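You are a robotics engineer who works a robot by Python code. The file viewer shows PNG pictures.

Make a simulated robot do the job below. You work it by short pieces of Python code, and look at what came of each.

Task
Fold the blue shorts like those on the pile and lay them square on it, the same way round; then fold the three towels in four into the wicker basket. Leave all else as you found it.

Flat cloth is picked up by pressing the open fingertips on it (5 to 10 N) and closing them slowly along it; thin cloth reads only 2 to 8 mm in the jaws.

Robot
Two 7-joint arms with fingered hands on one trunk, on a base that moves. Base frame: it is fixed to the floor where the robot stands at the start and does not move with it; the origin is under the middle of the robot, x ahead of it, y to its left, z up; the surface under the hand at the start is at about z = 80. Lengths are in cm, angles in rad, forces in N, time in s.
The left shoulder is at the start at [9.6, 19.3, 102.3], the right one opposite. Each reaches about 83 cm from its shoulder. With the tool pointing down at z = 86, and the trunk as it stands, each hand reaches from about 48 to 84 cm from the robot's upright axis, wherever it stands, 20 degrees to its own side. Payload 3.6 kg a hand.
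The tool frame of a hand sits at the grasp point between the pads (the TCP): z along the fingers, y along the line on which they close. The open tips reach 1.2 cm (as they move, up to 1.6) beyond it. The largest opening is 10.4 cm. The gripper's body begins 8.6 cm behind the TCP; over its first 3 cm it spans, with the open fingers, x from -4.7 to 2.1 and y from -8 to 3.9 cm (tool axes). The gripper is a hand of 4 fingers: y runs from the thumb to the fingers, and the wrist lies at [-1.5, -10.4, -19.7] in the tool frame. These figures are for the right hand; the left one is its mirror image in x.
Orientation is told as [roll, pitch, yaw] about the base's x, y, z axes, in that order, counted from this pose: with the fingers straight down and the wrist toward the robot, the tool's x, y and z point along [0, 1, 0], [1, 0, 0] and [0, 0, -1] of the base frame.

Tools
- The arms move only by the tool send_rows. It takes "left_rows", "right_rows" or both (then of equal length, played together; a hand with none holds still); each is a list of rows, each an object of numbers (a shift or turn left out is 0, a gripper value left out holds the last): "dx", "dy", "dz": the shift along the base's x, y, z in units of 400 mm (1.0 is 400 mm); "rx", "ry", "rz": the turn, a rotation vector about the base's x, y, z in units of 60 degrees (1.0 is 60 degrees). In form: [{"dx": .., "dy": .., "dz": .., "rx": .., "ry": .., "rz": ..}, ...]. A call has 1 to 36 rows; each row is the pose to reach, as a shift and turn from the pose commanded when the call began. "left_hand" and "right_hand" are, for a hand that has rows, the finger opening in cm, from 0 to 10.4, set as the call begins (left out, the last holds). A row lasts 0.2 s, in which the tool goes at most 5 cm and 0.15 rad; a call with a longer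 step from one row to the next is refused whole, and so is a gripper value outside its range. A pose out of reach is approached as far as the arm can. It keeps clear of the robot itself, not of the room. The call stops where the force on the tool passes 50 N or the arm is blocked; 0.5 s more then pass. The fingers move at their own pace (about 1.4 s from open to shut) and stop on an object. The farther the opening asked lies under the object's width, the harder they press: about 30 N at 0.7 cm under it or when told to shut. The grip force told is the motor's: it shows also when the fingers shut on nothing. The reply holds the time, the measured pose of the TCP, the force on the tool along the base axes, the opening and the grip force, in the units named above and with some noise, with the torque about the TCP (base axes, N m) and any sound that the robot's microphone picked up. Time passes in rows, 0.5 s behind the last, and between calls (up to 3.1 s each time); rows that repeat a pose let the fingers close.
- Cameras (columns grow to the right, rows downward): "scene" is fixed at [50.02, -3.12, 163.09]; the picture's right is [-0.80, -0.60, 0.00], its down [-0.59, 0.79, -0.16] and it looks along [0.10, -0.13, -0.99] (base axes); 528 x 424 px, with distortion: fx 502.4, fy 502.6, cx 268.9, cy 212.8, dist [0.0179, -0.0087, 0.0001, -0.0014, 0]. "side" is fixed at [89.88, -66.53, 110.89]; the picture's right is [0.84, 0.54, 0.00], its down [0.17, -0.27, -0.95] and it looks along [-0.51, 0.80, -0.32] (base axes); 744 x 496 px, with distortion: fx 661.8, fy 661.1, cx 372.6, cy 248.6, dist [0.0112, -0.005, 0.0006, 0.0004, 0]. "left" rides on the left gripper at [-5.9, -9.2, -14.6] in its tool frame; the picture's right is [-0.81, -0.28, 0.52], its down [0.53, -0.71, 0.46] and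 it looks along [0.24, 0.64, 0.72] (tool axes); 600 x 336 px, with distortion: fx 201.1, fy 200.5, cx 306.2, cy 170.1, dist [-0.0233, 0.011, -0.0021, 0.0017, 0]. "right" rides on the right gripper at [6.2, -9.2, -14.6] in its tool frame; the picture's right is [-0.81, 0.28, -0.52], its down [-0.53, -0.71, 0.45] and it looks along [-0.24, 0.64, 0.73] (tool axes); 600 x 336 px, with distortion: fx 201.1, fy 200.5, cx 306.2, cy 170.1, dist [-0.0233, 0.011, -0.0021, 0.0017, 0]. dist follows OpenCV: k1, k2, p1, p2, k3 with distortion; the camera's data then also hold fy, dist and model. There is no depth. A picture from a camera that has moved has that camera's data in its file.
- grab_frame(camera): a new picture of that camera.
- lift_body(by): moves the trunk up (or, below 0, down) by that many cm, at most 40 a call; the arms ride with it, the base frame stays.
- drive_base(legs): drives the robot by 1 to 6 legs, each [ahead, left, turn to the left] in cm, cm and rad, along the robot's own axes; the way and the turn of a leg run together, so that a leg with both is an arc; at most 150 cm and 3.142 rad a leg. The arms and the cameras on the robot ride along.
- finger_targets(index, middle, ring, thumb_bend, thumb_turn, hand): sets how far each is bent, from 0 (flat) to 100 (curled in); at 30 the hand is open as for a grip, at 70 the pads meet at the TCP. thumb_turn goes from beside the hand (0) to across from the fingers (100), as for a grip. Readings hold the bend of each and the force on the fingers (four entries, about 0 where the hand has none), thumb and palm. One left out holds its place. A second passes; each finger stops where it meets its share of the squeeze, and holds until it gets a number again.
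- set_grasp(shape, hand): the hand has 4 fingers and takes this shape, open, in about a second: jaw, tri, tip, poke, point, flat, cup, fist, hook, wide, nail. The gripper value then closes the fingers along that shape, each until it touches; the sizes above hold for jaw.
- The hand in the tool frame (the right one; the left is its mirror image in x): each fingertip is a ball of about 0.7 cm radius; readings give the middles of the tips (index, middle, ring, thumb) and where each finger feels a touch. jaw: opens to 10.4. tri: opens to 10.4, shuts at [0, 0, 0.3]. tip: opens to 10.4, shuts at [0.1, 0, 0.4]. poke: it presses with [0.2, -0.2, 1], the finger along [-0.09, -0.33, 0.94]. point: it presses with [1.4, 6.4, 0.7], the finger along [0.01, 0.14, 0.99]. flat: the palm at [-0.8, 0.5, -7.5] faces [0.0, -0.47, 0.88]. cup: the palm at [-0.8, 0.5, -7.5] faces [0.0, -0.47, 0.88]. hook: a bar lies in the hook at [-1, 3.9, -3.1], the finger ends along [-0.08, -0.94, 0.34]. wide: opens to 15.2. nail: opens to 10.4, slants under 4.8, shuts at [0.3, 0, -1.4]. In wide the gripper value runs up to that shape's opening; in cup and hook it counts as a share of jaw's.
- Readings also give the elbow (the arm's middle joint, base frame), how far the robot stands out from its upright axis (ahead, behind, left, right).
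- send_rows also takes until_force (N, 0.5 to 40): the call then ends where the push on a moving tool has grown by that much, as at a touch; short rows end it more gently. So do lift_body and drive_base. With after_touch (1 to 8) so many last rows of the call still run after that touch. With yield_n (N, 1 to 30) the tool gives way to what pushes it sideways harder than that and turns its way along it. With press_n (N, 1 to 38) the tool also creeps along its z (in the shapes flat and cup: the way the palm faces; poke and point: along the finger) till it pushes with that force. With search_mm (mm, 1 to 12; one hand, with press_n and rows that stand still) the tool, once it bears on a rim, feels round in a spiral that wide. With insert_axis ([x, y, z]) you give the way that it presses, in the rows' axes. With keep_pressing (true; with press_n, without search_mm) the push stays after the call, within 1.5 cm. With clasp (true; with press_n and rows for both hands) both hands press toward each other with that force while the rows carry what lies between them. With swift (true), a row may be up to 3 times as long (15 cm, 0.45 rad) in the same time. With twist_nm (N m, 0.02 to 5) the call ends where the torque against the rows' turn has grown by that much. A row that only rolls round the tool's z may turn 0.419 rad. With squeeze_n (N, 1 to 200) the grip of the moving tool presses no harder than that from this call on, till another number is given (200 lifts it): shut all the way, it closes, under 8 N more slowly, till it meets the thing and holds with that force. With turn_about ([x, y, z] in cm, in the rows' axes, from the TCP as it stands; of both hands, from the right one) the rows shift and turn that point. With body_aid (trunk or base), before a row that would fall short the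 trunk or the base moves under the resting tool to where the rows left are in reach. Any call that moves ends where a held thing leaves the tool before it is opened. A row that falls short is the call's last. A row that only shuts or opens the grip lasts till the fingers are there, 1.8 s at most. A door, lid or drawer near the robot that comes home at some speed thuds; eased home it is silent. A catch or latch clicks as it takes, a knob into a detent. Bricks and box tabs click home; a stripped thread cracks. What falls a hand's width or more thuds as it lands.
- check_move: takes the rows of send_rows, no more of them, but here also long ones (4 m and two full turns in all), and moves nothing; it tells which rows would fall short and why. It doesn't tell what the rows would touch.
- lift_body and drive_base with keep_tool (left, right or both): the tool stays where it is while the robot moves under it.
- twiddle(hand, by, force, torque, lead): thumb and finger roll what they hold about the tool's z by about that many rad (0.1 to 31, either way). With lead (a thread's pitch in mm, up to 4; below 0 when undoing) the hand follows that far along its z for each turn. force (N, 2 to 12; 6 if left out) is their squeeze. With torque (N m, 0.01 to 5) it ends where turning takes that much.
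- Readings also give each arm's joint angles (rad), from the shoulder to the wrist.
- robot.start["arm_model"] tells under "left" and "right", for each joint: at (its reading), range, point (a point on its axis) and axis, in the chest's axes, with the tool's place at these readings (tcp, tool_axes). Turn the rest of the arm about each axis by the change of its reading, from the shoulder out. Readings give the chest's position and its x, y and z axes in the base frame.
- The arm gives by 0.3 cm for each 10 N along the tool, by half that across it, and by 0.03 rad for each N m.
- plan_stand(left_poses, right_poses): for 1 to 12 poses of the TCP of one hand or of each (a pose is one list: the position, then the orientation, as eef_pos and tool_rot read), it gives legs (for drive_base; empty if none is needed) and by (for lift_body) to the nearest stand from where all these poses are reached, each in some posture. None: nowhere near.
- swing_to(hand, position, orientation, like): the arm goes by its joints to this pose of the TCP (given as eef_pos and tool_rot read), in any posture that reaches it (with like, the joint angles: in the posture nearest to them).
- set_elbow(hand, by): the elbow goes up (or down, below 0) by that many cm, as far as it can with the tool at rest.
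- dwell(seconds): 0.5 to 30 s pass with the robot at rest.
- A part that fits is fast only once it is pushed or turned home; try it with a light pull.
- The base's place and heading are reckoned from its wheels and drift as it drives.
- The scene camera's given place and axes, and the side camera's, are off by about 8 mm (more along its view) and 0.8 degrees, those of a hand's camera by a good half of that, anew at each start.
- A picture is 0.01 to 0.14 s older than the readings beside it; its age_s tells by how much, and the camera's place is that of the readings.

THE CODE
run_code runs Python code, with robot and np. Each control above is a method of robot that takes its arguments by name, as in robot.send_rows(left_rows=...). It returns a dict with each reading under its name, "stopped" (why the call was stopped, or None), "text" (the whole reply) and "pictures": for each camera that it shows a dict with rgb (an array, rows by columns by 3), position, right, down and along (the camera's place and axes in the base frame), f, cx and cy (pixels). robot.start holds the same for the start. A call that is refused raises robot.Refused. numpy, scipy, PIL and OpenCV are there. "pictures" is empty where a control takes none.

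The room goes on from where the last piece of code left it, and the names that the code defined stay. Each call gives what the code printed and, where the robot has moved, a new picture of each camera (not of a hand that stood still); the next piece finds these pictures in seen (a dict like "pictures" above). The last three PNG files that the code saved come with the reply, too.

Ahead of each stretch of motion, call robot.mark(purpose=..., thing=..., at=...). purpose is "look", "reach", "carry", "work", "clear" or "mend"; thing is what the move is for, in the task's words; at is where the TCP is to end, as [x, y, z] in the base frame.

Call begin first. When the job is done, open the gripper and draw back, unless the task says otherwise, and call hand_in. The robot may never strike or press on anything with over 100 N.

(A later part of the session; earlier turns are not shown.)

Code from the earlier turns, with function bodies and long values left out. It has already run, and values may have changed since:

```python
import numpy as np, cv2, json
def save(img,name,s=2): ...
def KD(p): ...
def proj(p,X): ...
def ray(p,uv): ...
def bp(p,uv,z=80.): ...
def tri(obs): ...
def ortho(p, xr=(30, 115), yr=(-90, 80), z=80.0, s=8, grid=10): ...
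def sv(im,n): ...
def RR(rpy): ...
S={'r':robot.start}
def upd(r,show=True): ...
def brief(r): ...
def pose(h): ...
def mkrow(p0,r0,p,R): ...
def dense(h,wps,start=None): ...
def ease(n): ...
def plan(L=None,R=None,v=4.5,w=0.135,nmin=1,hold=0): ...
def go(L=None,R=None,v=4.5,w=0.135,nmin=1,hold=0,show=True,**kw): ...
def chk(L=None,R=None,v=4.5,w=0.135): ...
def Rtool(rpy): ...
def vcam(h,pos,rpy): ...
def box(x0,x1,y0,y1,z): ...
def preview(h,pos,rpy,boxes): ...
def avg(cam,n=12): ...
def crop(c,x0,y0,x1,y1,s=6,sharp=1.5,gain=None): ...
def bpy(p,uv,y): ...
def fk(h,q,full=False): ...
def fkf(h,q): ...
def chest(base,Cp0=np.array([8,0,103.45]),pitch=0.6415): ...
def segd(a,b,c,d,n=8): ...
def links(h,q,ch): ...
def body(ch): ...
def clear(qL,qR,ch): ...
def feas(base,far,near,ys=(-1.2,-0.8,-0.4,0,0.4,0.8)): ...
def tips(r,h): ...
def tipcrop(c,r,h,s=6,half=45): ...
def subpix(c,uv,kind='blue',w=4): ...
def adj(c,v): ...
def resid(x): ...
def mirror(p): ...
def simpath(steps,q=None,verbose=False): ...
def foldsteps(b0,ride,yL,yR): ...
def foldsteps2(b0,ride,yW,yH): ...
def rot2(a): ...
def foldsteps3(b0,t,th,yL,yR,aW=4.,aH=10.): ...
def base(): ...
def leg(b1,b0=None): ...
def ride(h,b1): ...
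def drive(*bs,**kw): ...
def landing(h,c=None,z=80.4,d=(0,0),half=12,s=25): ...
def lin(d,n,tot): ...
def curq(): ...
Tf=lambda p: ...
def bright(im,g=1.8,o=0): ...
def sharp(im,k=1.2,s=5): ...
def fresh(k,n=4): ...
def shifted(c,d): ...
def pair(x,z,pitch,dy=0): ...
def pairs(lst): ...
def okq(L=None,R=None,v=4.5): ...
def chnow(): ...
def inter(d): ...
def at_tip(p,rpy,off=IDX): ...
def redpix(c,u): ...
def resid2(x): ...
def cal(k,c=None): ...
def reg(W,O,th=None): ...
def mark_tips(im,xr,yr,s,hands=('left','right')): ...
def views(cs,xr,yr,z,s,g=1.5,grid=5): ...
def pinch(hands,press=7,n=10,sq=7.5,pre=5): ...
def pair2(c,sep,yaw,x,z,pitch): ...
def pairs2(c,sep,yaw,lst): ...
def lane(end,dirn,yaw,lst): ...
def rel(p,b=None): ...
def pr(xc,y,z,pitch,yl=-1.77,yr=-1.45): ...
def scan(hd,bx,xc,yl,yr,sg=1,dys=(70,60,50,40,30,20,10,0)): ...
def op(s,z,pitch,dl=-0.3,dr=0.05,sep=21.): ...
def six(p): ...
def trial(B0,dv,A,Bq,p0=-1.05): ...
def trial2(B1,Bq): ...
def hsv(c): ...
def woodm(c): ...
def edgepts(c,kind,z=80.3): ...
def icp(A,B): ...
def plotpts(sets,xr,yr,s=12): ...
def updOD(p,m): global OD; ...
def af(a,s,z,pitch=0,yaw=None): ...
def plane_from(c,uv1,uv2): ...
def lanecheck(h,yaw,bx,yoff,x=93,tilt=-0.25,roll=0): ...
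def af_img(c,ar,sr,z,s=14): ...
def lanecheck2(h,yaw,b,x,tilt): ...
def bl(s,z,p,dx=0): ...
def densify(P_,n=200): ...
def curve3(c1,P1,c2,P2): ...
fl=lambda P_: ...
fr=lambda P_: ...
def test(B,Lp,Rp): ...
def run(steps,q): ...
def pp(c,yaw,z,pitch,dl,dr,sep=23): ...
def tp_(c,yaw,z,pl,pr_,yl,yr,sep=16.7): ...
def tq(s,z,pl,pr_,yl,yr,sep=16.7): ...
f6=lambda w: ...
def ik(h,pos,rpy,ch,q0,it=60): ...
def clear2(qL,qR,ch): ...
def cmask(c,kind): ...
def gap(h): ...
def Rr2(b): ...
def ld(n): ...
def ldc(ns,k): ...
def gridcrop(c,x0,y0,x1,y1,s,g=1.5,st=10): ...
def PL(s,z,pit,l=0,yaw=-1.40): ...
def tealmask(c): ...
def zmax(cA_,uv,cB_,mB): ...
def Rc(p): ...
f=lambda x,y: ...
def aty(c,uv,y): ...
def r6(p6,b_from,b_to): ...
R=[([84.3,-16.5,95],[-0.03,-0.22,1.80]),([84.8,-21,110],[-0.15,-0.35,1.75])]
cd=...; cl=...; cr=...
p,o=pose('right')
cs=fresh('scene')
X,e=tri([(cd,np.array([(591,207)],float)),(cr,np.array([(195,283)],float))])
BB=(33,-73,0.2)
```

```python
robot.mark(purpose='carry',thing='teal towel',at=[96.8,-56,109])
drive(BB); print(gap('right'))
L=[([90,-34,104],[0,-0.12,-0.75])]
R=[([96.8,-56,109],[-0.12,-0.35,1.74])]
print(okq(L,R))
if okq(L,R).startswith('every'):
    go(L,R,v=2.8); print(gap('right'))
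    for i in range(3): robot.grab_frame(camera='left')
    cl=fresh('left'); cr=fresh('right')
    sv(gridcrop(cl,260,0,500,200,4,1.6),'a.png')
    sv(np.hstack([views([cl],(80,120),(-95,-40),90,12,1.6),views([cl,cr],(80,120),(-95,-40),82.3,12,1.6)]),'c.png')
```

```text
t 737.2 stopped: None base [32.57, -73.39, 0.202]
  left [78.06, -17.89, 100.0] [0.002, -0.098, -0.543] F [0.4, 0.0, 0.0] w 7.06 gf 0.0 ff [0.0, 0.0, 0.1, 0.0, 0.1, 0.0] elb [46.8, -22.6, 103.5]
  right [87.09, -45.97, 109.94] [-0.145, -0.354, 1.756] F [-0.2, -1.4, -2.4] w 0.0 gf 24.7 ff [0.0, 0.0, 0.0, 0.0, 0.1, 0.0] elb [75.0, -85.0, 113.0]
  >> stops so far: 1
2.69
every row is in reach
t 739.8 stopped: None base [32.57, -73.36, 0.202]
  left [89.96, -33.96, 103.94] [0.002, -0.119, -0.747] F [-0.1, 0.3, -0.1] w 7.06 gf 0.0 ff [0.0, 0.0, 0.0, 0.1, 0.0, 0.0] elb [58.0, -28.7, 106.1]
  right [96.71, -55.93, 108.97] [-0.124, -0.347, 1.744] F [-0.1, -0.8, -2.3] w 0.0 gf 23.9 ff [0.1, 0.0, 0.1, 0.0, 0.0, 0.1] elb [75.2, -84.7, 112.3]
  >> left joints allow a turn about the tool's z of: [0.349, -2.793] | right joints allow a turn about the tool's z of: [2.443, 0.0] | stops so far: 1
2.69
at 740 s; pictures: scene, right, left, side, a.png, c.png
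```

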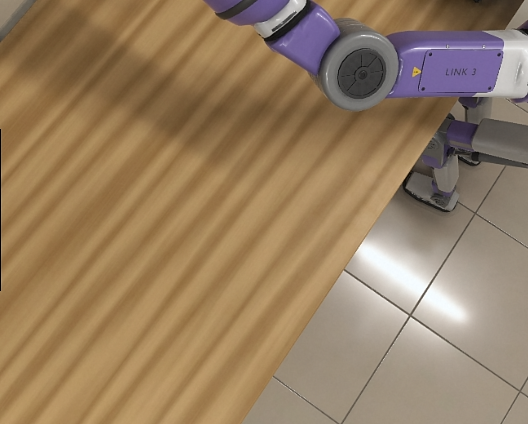

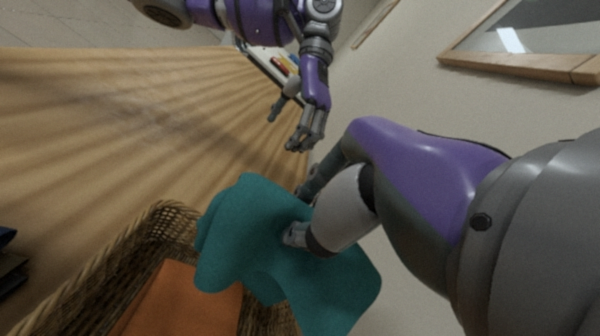

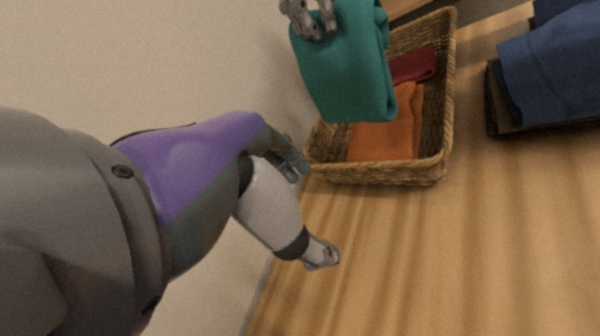

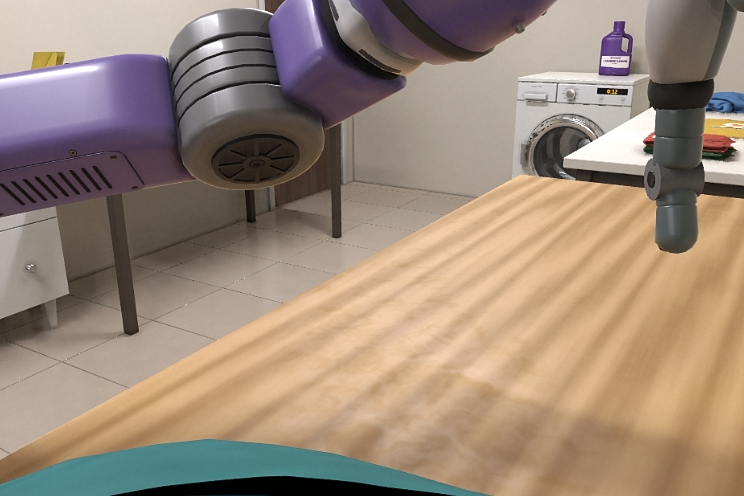

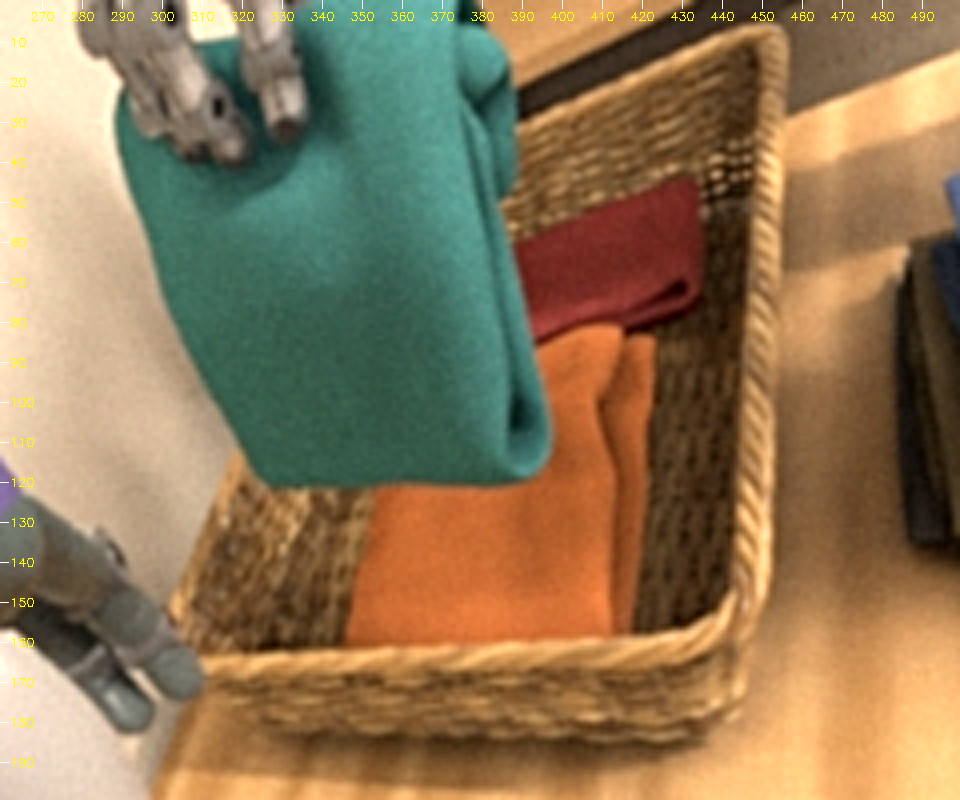

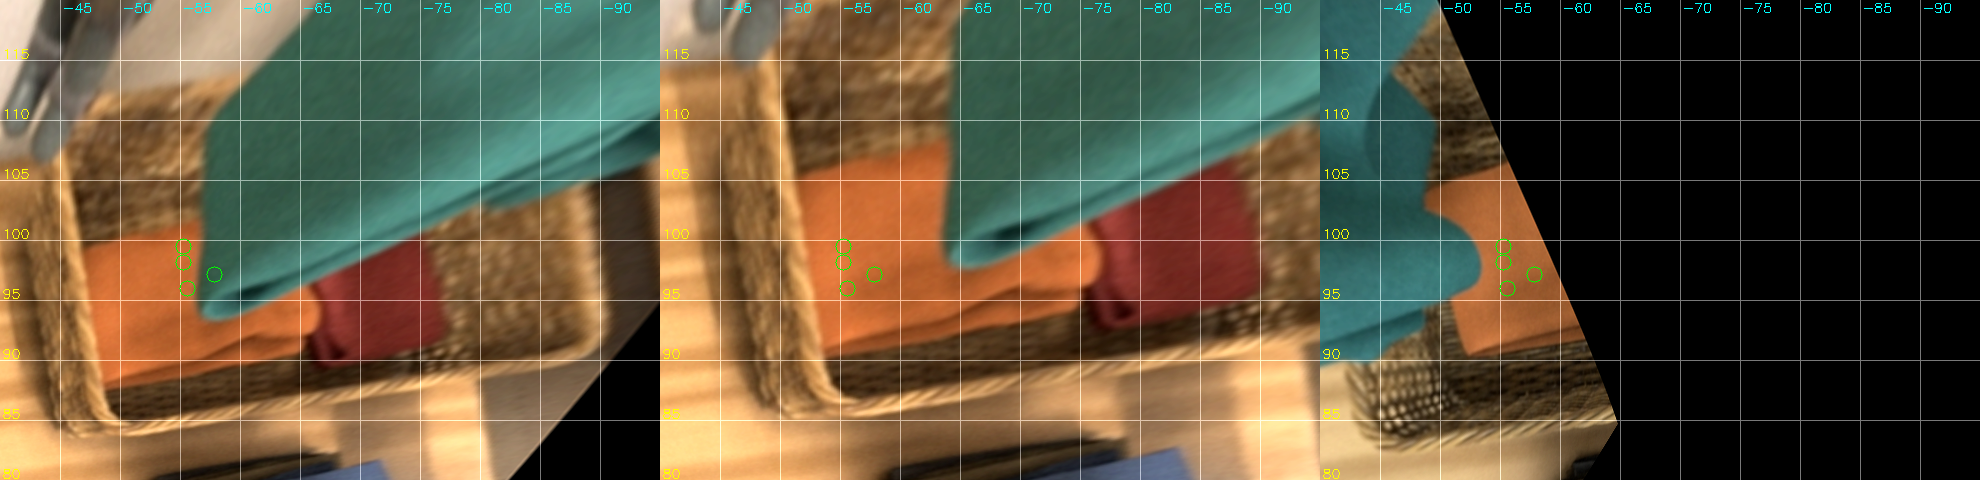

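```python
R=[([96.9,-54.7,103.5],[-0.11,-0.35,1.75]),([97.1,-53.6,99.6],[-0.10,-0.33,1.76]),([97.7,-56.5,96.5],[-0.09,-0.25,1.76]),([98.7,-61.6,92.3],[-0.05,-0.03,1.74])]
R2=[([99.5,-65.6,89.8],[-0.02,0.22,1.73]),([99.5,-65.6,86.5],[0,0.22,1.73])]
print(okq(None,R+R2))
if okq(None,R+R2).startswith('every'):
    robot.mark(purpose='carry',thing='teal towel',at=[99.5,-65.6,86.5])
    go(None,R,v=2.0); print(gap('right'))
    cl=fresh('left'); cr=fresh('right')
    sv(gridcrop(cl,280,20,480,200,5,1.7),'a.png')
    sv(gridcrop(cr,130,60,430,336,4,1.7),'b.png')
    sv(views([cr,cl],(80,120),(-85,-45),84,14,1.8),'c.png')
```

```text
every row is in reach
t 744.4 stopped: None base [32.56, -73.36, 0.202]
  left [89.98, -33.92, 103.94] [0.002, -0.12, -0.747] F [0.1, 0.4, -0.3] w 7.06 gf 0.0 ff [0.0, 0.0, 0.0, 0.1, 0.0, 0.1] elb [57.9, -28.6, 106.3]
  right [98.79, -61.55, 92.34] [-0.044, -0.031, 1.735] F [0.5, -0.2, -2.5] w 0.0 gf 24.1 ff [0.0, 0.0, 0.0, 0.1, 0.1, 0.0] elb [77.0, -87.3, 106.4]
  >> right joints allow a turn about the tool's z of: [2.793, 0.0] | stops so far: 1
2.6
at 745 s; pictures: scene, right, side, a.png, b.png, c.png
```

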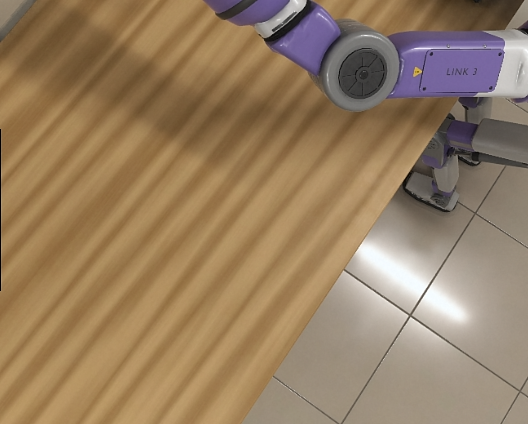

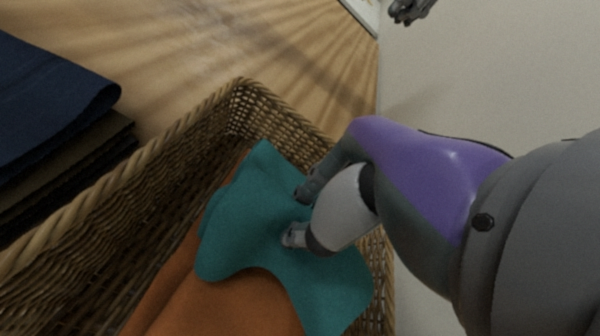

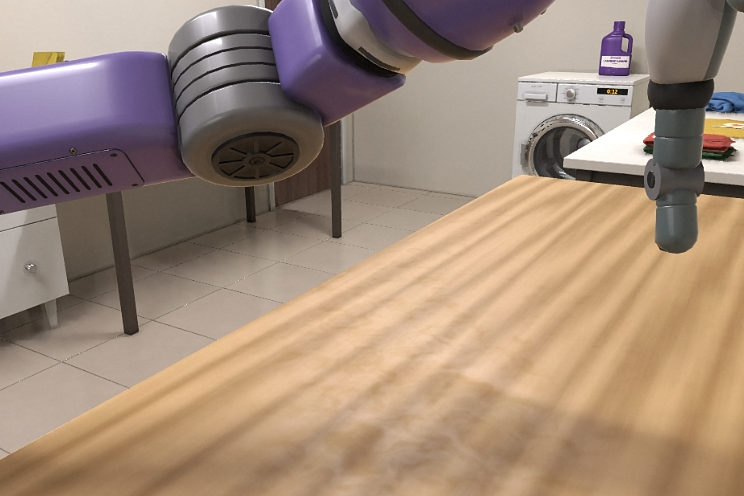

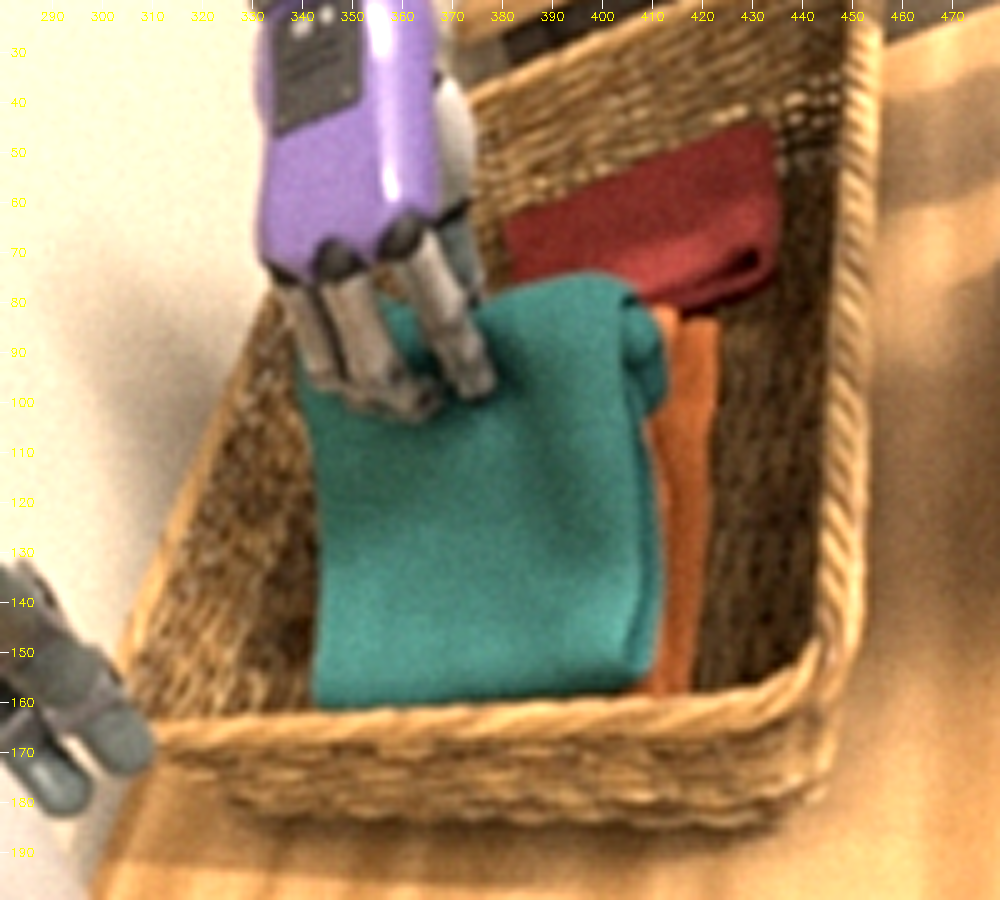

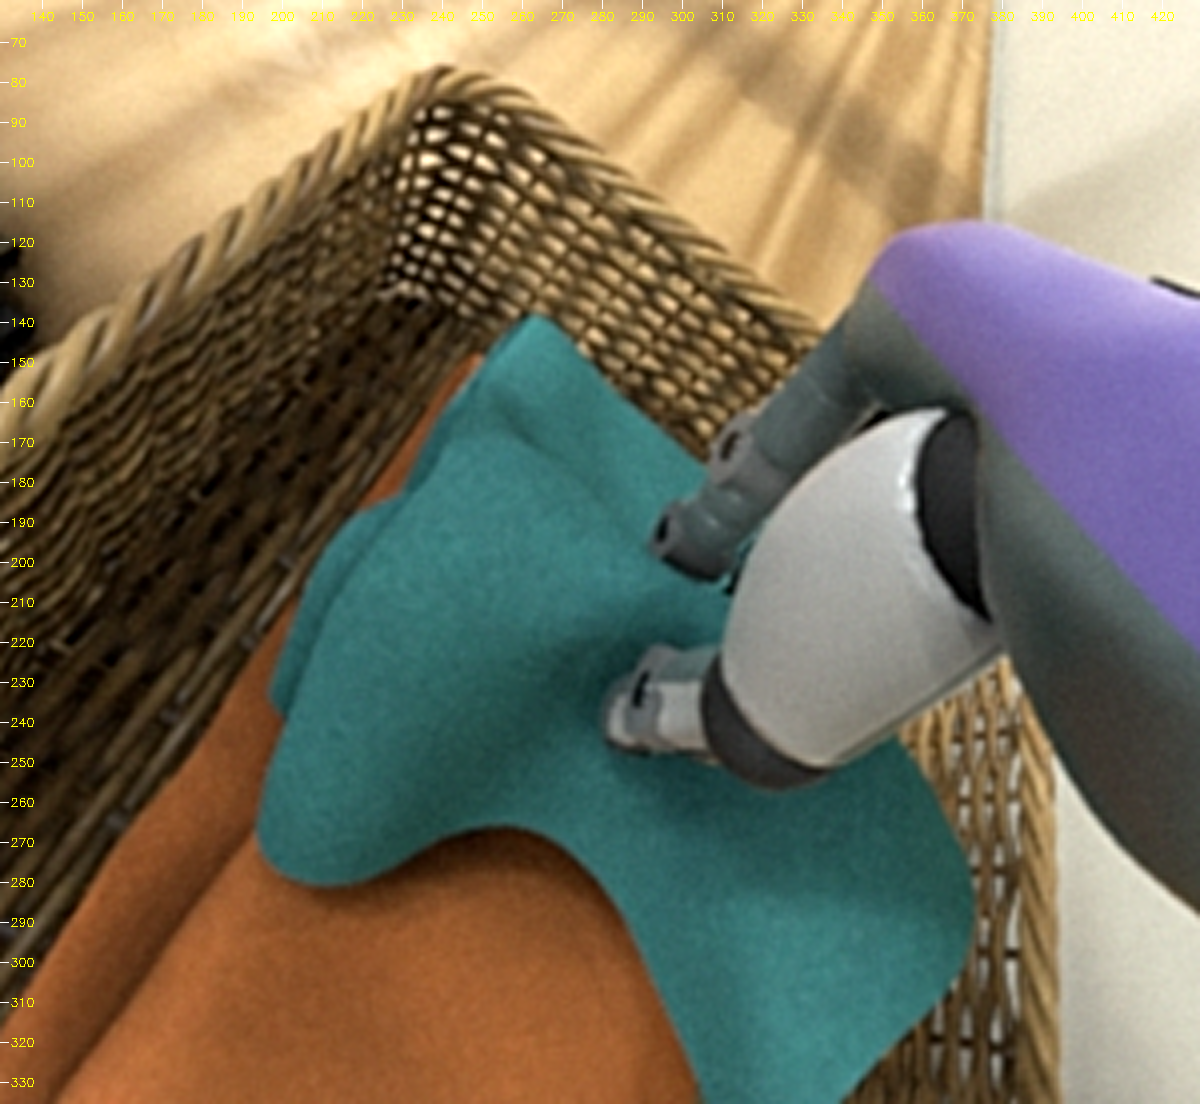

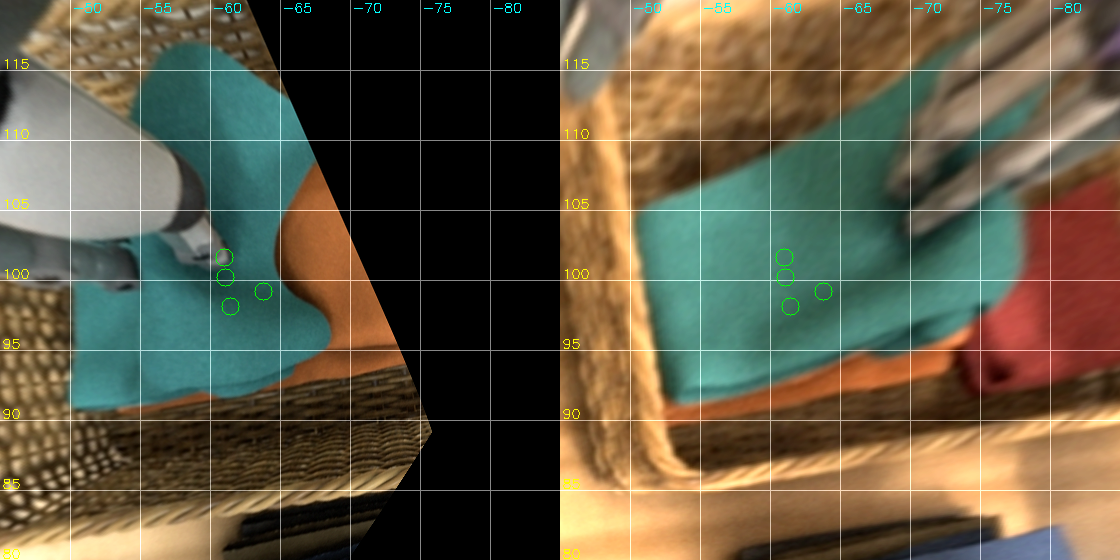

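```python
R2=[([99.4,-65.2,91.0],[-0.02,0.2,1.73]),([99.7,-66.7,89.3],[0,0.24,1.72]),([99.6,-66.2,86.3],[0,0.22,1.72])]
print(okq(None,R2))
if okq(None,R2).startswith('every'):
    go(None,R2,v=1.6,w=0.09); print(gap('right'))
    cl=fresh('left'); cr=fresh('right')
    sv(gridcrop(cl,280,20,480,200,5,1.7),'a.png')
    sv(gridcrop(cr,130,60,430,336,4,1.7),'b.png')
```

```text
every row is in reach
t 747.2 stopped: None base [32.57, -73.37, 0.202]
  left [89.98, -33.95, 103.96] [0.002, -0.12, -0.747] F [0.3, 0.4, -0.2] w 7.06 gf 0.1 ff [0.0, 0.0, 0.1, 0.0, 0.1, 0.1] elb [57.9, -28.7, 106.3]
  right [99.55, -66.23, 86.38] [-0.007, 0.22, 1.719] F [1.2, 0.4, -0.1] w 0.0 gf 23.4 ff [0.0, 0.0, 0.0, 0.0, 0.0, 0.0] elb [77.1, -86.6, 104.9]
  >> right joints allow a turn about the tool's z of: [2.793, 0.0] | stops so far: 1
2.57
at 747 s; pictures: scene, right, side, a.png, b.png
```

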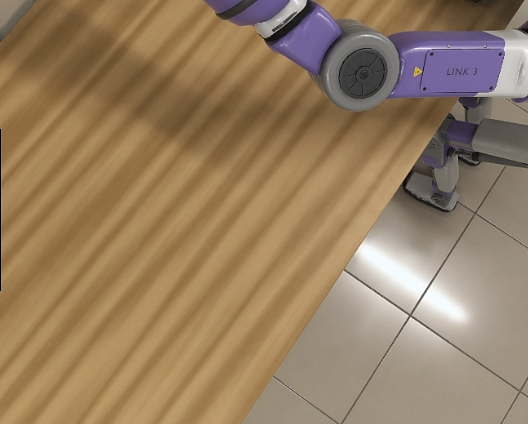

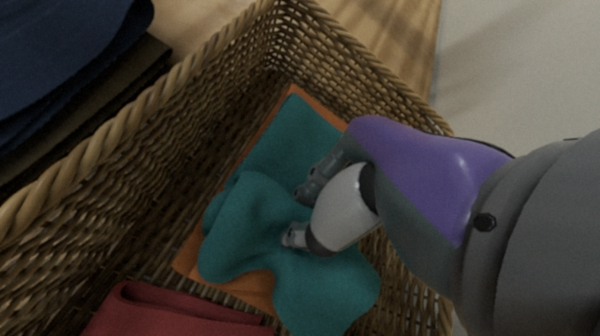

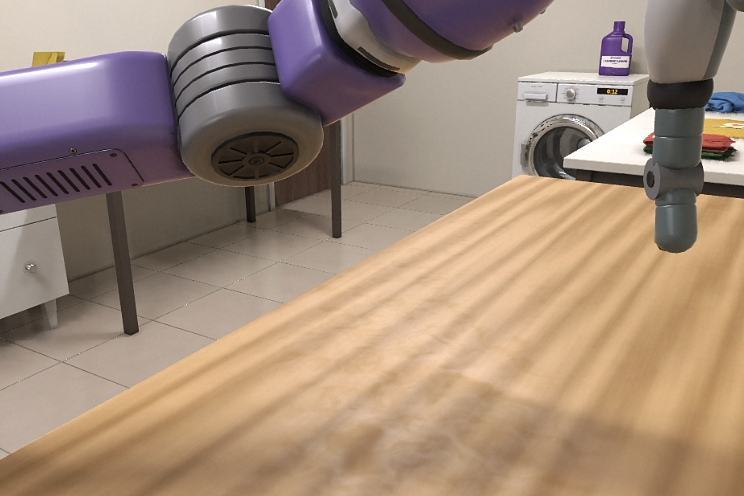

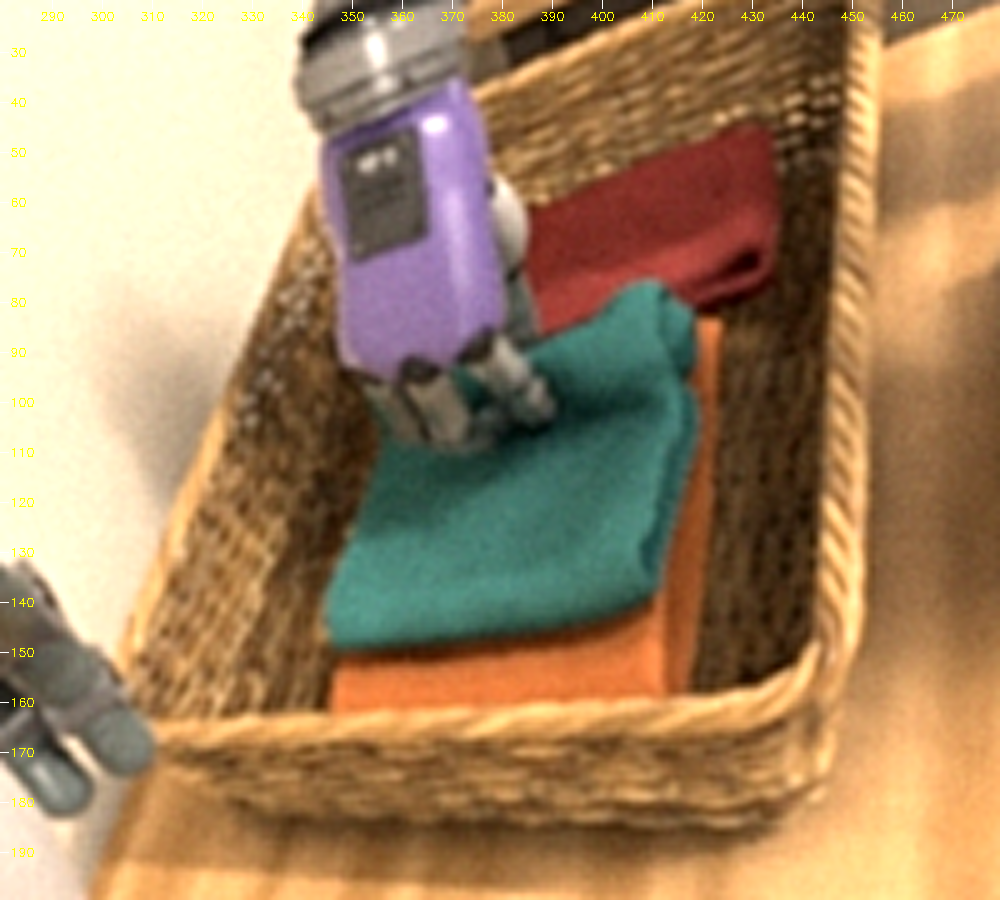

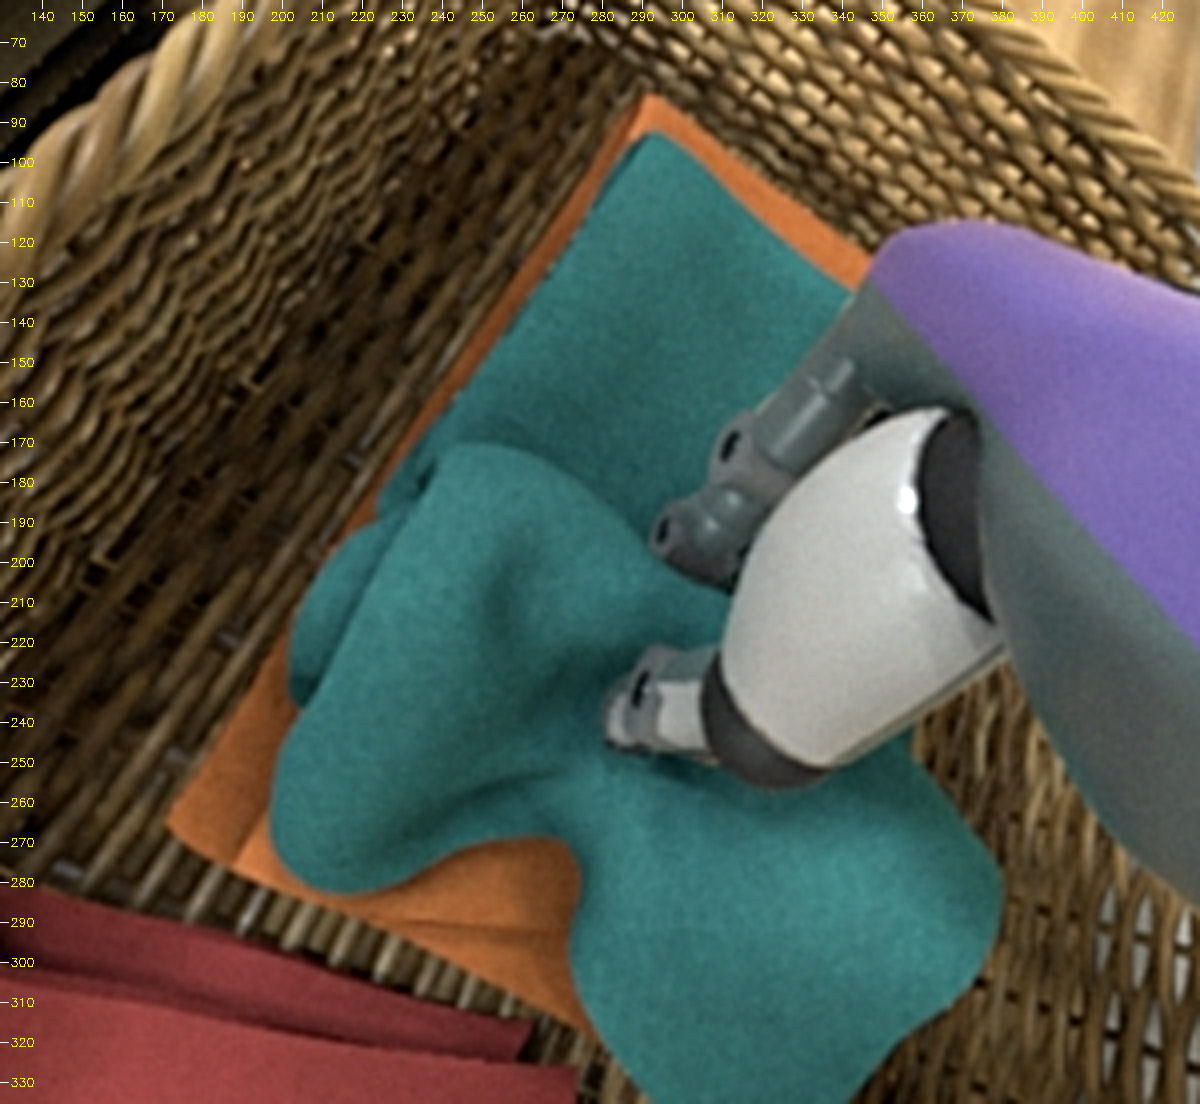

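```python
robot.mark(purpose='clear',thing='teal towel',at=[99.5,-65.8,90])
go(None,[([99.5,-65.5,86.1],[0,0.2,1.72])],nmin=2)
go(None,[([99.55,-65.9,86.1],[0,0.18,1.72])],nmin=5,right_hand=7.0,squeeze_n=200)
cl=fresh('left'); cr=fresh('right')
sv(gridcrop(cl,280,20,480,200,5,1.7),'a.png')
sv(gridcrop(cr,130,60,430,336,4,1.7),'b.png')
```

```text
t 747.9 stopped: None base [32.57, -73.36, 0.202]
  left [89.97, -33.94, 103.96] [0.002, -0.12, -0.747] F [0.4, 0.1, -0.4] w 7.06 gf 0.0 ff [0.0, 0.1, 0.0, 0.0, 0.0, 0.0] elb [57.9, -28.7, 106.3]
  right [99.49, -65.58, 86.12] [0.007, 0.202, 1.723] F [0.8, -0.2, 2.0] w 0.0 gf 24.0 ff [0.0, 0.1, 0.1, 0.1, 0.0, 0.0] elb [77.0, -85.7, 104.6]
  >> right joints allow a turn about the tool's z of: [2.793, 0.0] | stops so far: 1
t 749.6 stopped: None base [32.57, -73.36, 0.202]
  left [89.98, -33.93, 103.95] [0.002, -0.12, -0.747] F [0.1, 0.2, -0.6] w 7.06 gf 0.0 ff [0.0, 0.0, 0.0, 0.0, 0.1, 0.0] elb [57.9, -28.6, 106.3]
  right [99.57, -65.84, 85.99] [0.0, 0.176, 1.721] F [0.4, 0.6, -1.1] w 4.68 gf 4.9 ff [0.1, 0.0, 0.0, 0.0, 0.0, 0.0] elb [77.2, -86.8, 104.4]
  >> right joints allow a turn about the tool's z of: [2.793, 0.0] | stops so far: 1
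at 750 s; pictures: scene, right, side, a.png, b.png
```

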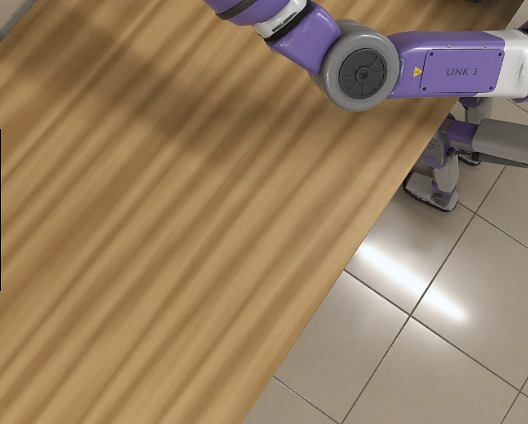

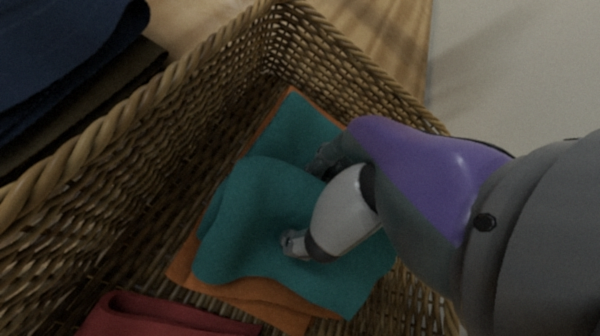

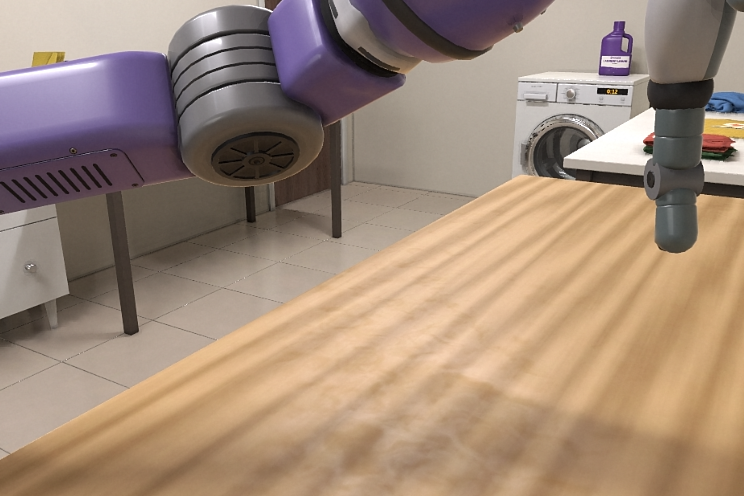

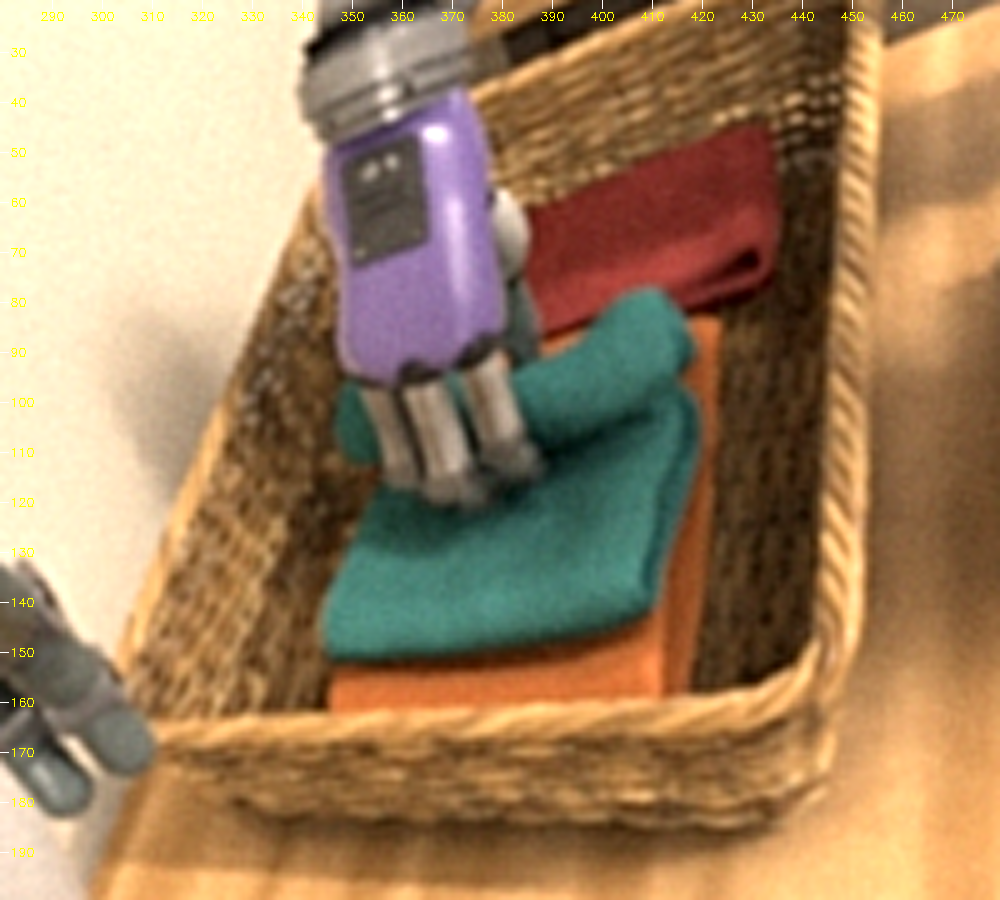

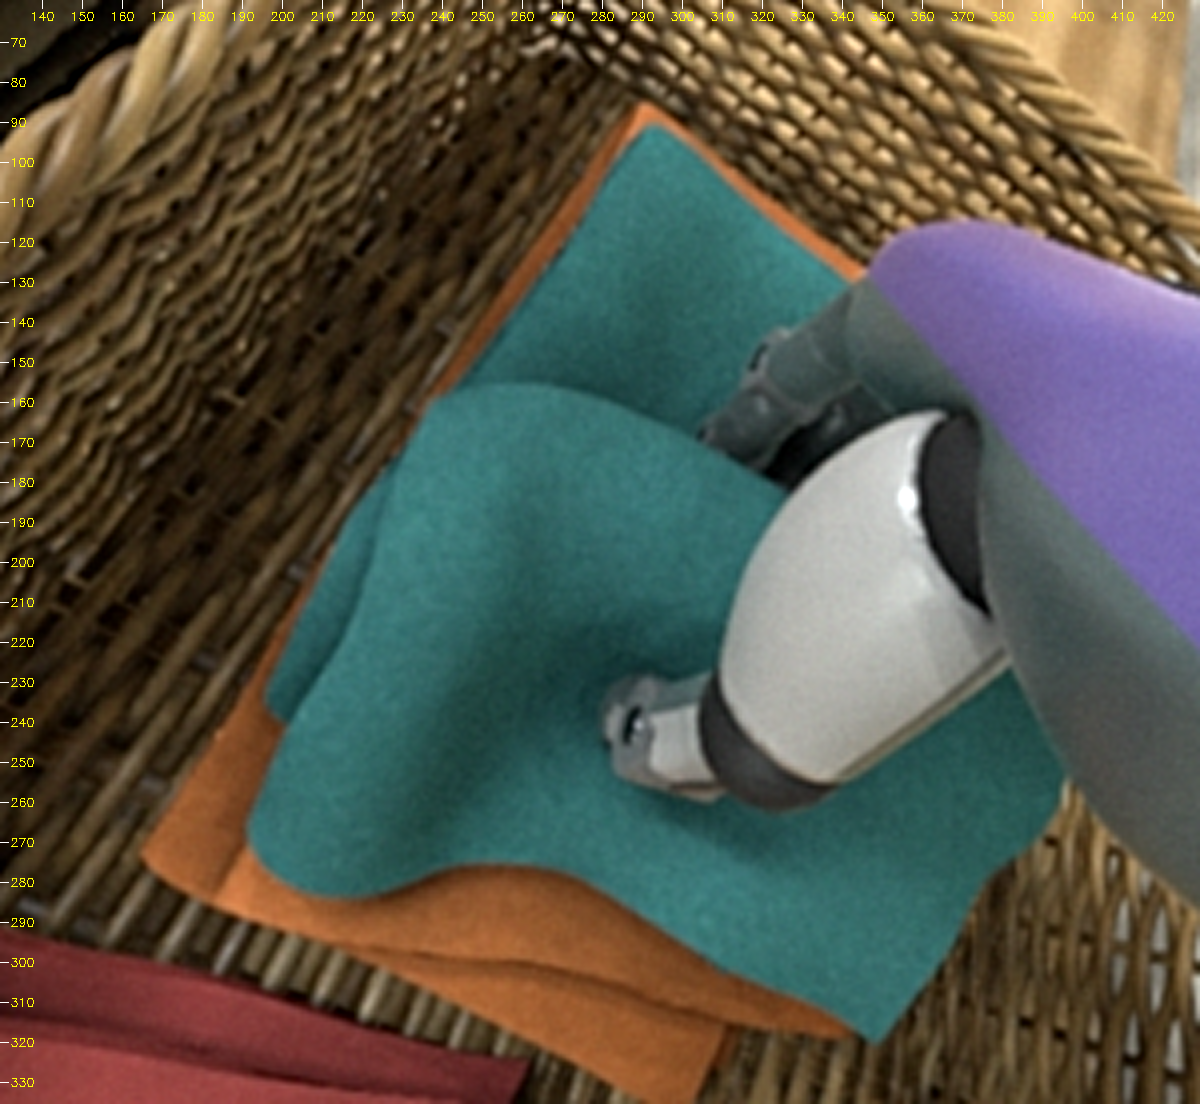

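```python
r=robot.grab_frame(camera='right')
print(r['right_bend'],r['right_fingertips'],r['right_finger forces'],r['right_contact_force'],r['right_torque'],r['right_gripper_width'],r['right_finger_force'])
print(tips(r,'right').round(1))
sv(views([cr,cl],(85,115),(-82,-47),85,18,1.8),'c.png')
for n,ur,ul in [('near hem',(192,268),(410,78)),('arch near',(238,160),(416,92)),('arch far',(395,250),(347,105))]:
    X,e=tri([(cr,np.array([ur],float)),(cl,np.array([ul],float))]); print(n,X.round(1),e)
```

```text
Traceback (most recent call last):
  File "code282", line 2, in <module>
    print(r['right_bend'],r['right_fingertips'],r['right_finger forces'],r['right_contact_force'],r['right_torque'],r['right_gripper_width'],r['right_finger_force'])
          ~^^^^^^^^^^^^^^
KeyError: 'right_bend'
at 750 s; pictures: none, as the robot has not moved
```

```python
r=S['r']
print(r['right_bend'],r['right_fingertips'],r['right_finger forces'],r['right_contact_force'],r['right_torque'],r['right_gripper_width'],r['right_finger_force'])
print(tips(r,'right').round(1))
sv(views([cr,cl],(85,115),(-82,-47),85,18,1.8),'c.png')
for n,ur,ul in [('near hem',(192,268),(410,78)),('arch near',(238,160),(416,92)),('arch far',(395,250),(347,105))]:
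    X,e=tri([(cr,np.array([ur],float)),(cl,np.array([ul],float))]); print(n,X.round(1),e)
```

```text
[54.0, 49.0, 50.0, 54.0, 100.0] [[0.56, 2.74, 0.38], [-1.14, 3.51, 0.34], [-2.65, 3.37, 0.04], [0.11, -2.54, 0.31]] [0.1, 0.0, 0.0, 0.0, 0.0, 0.0] [0.4, 0.6, -1.1] [0.03, 0.15, 0.05] 4.68 4.9
[[ 98.6 -63.3  85.1]
 [100.2 -62.3  85. ]
 [101.7 -62.2  85.4]
 [ 99.8 -68.4  86.1]]
near hem [ 95.7 -73.5  85.5] [array([[7. , 1.1]]), array([[ 2.1, -0.8]])]
arch near [ 92.8 -66.5  87.1] [array([[-0.3, -0.1]]), array([[-0.1,  0. ]])]
arch far [108.  -64.2  88.2] [array([[-2.6, -1. ]]), array([[-0.8, -0.4]])]
at 750 s; pictures: c.png
```

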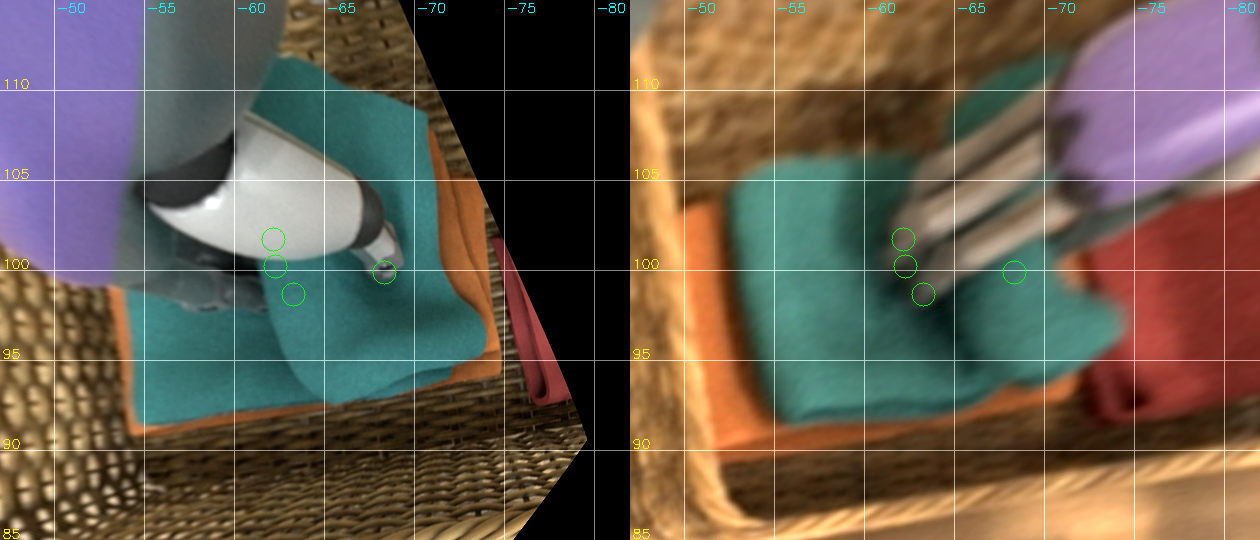

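```python
robot.mark(purpose='work',thing='teal towel',at=[100.2,-70,87])
R=[([99.6,-65.9,87.0],[0,0.2,1.72]),([100.2,-70.0,87.05],[0,0.2,1.72])]
print(okq(None,R))
go(None,R[:1],nmin=3,right_hand=7.5)
go(None,R[1:],v=1.0)
print(tips(S['r'],'right').round(1))
cl=fresh('left'); cr=fresh('right')
sv(gridcrop(cl,280,20,480,200,5,1.7),'a.png')
sv(gridcrop(cr,130,60,430,336,4,1.7),'b.png')
```

```text
every row is in reach
t 751.1 stopped: None base [32.57, -73.36, 0.202]
  left [89.99, -33.93, 103.95] [0.002, -0.12, -0.747] F [0.2, 0.4, -0.2] w 7.06 gf 0.1 ff [0.1, 0.1, 0.1, 0.1, 0.0, 0.0] elb [57.9, -28.7, 106.3]
  right [99.58, -65.9, 86.99] [-0.002, 0.199, 1.719] F [0.9, 0.6, -2.1] w 7.52 gf 0.1 ff [0.0, 0.0, 0.1, 0.0, 0.0, 0.0] elb [77.0, -86.2, 105.0]
  >> right joints allow a turn about the tool's z of: [2.793, 0.0] | stops so far: 1
t 752.6 stopped: None base [32.57, -73.36, 0.202]
  left [89.99, -33.94, 103.95] [0.002, -0.12, -0.747] F [0.3, 0.3, -0.3] w 7.06 gf 0.0 ff [0.0, 0.0, 0.1, 0.1, 0.0, 0.0] elb [57.9, -28.7, 106.3]
  right [100.2, -69.97, 87.09] [-0.002, 0.199, 1.719] F [0.3, 1.7, -2.2] w 7.52 gf 0.0 ff [0.0, 0.0, 0.1, 0.0, 0.0, 0.0] elb [77.3, -89.7, 105.3]
  >> right joints allow a turn about the tool's z of: [2.967, 0.0] | stops so far: 1
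[[ 99.  -65.8  85.8]
 [100.7 -65.6  85.8]
 [102.2 -65.2  86.2]
 [100.9 -74.5  87.7]]
at 753 s; pictures: scene, right, side, a.png, b.png
```

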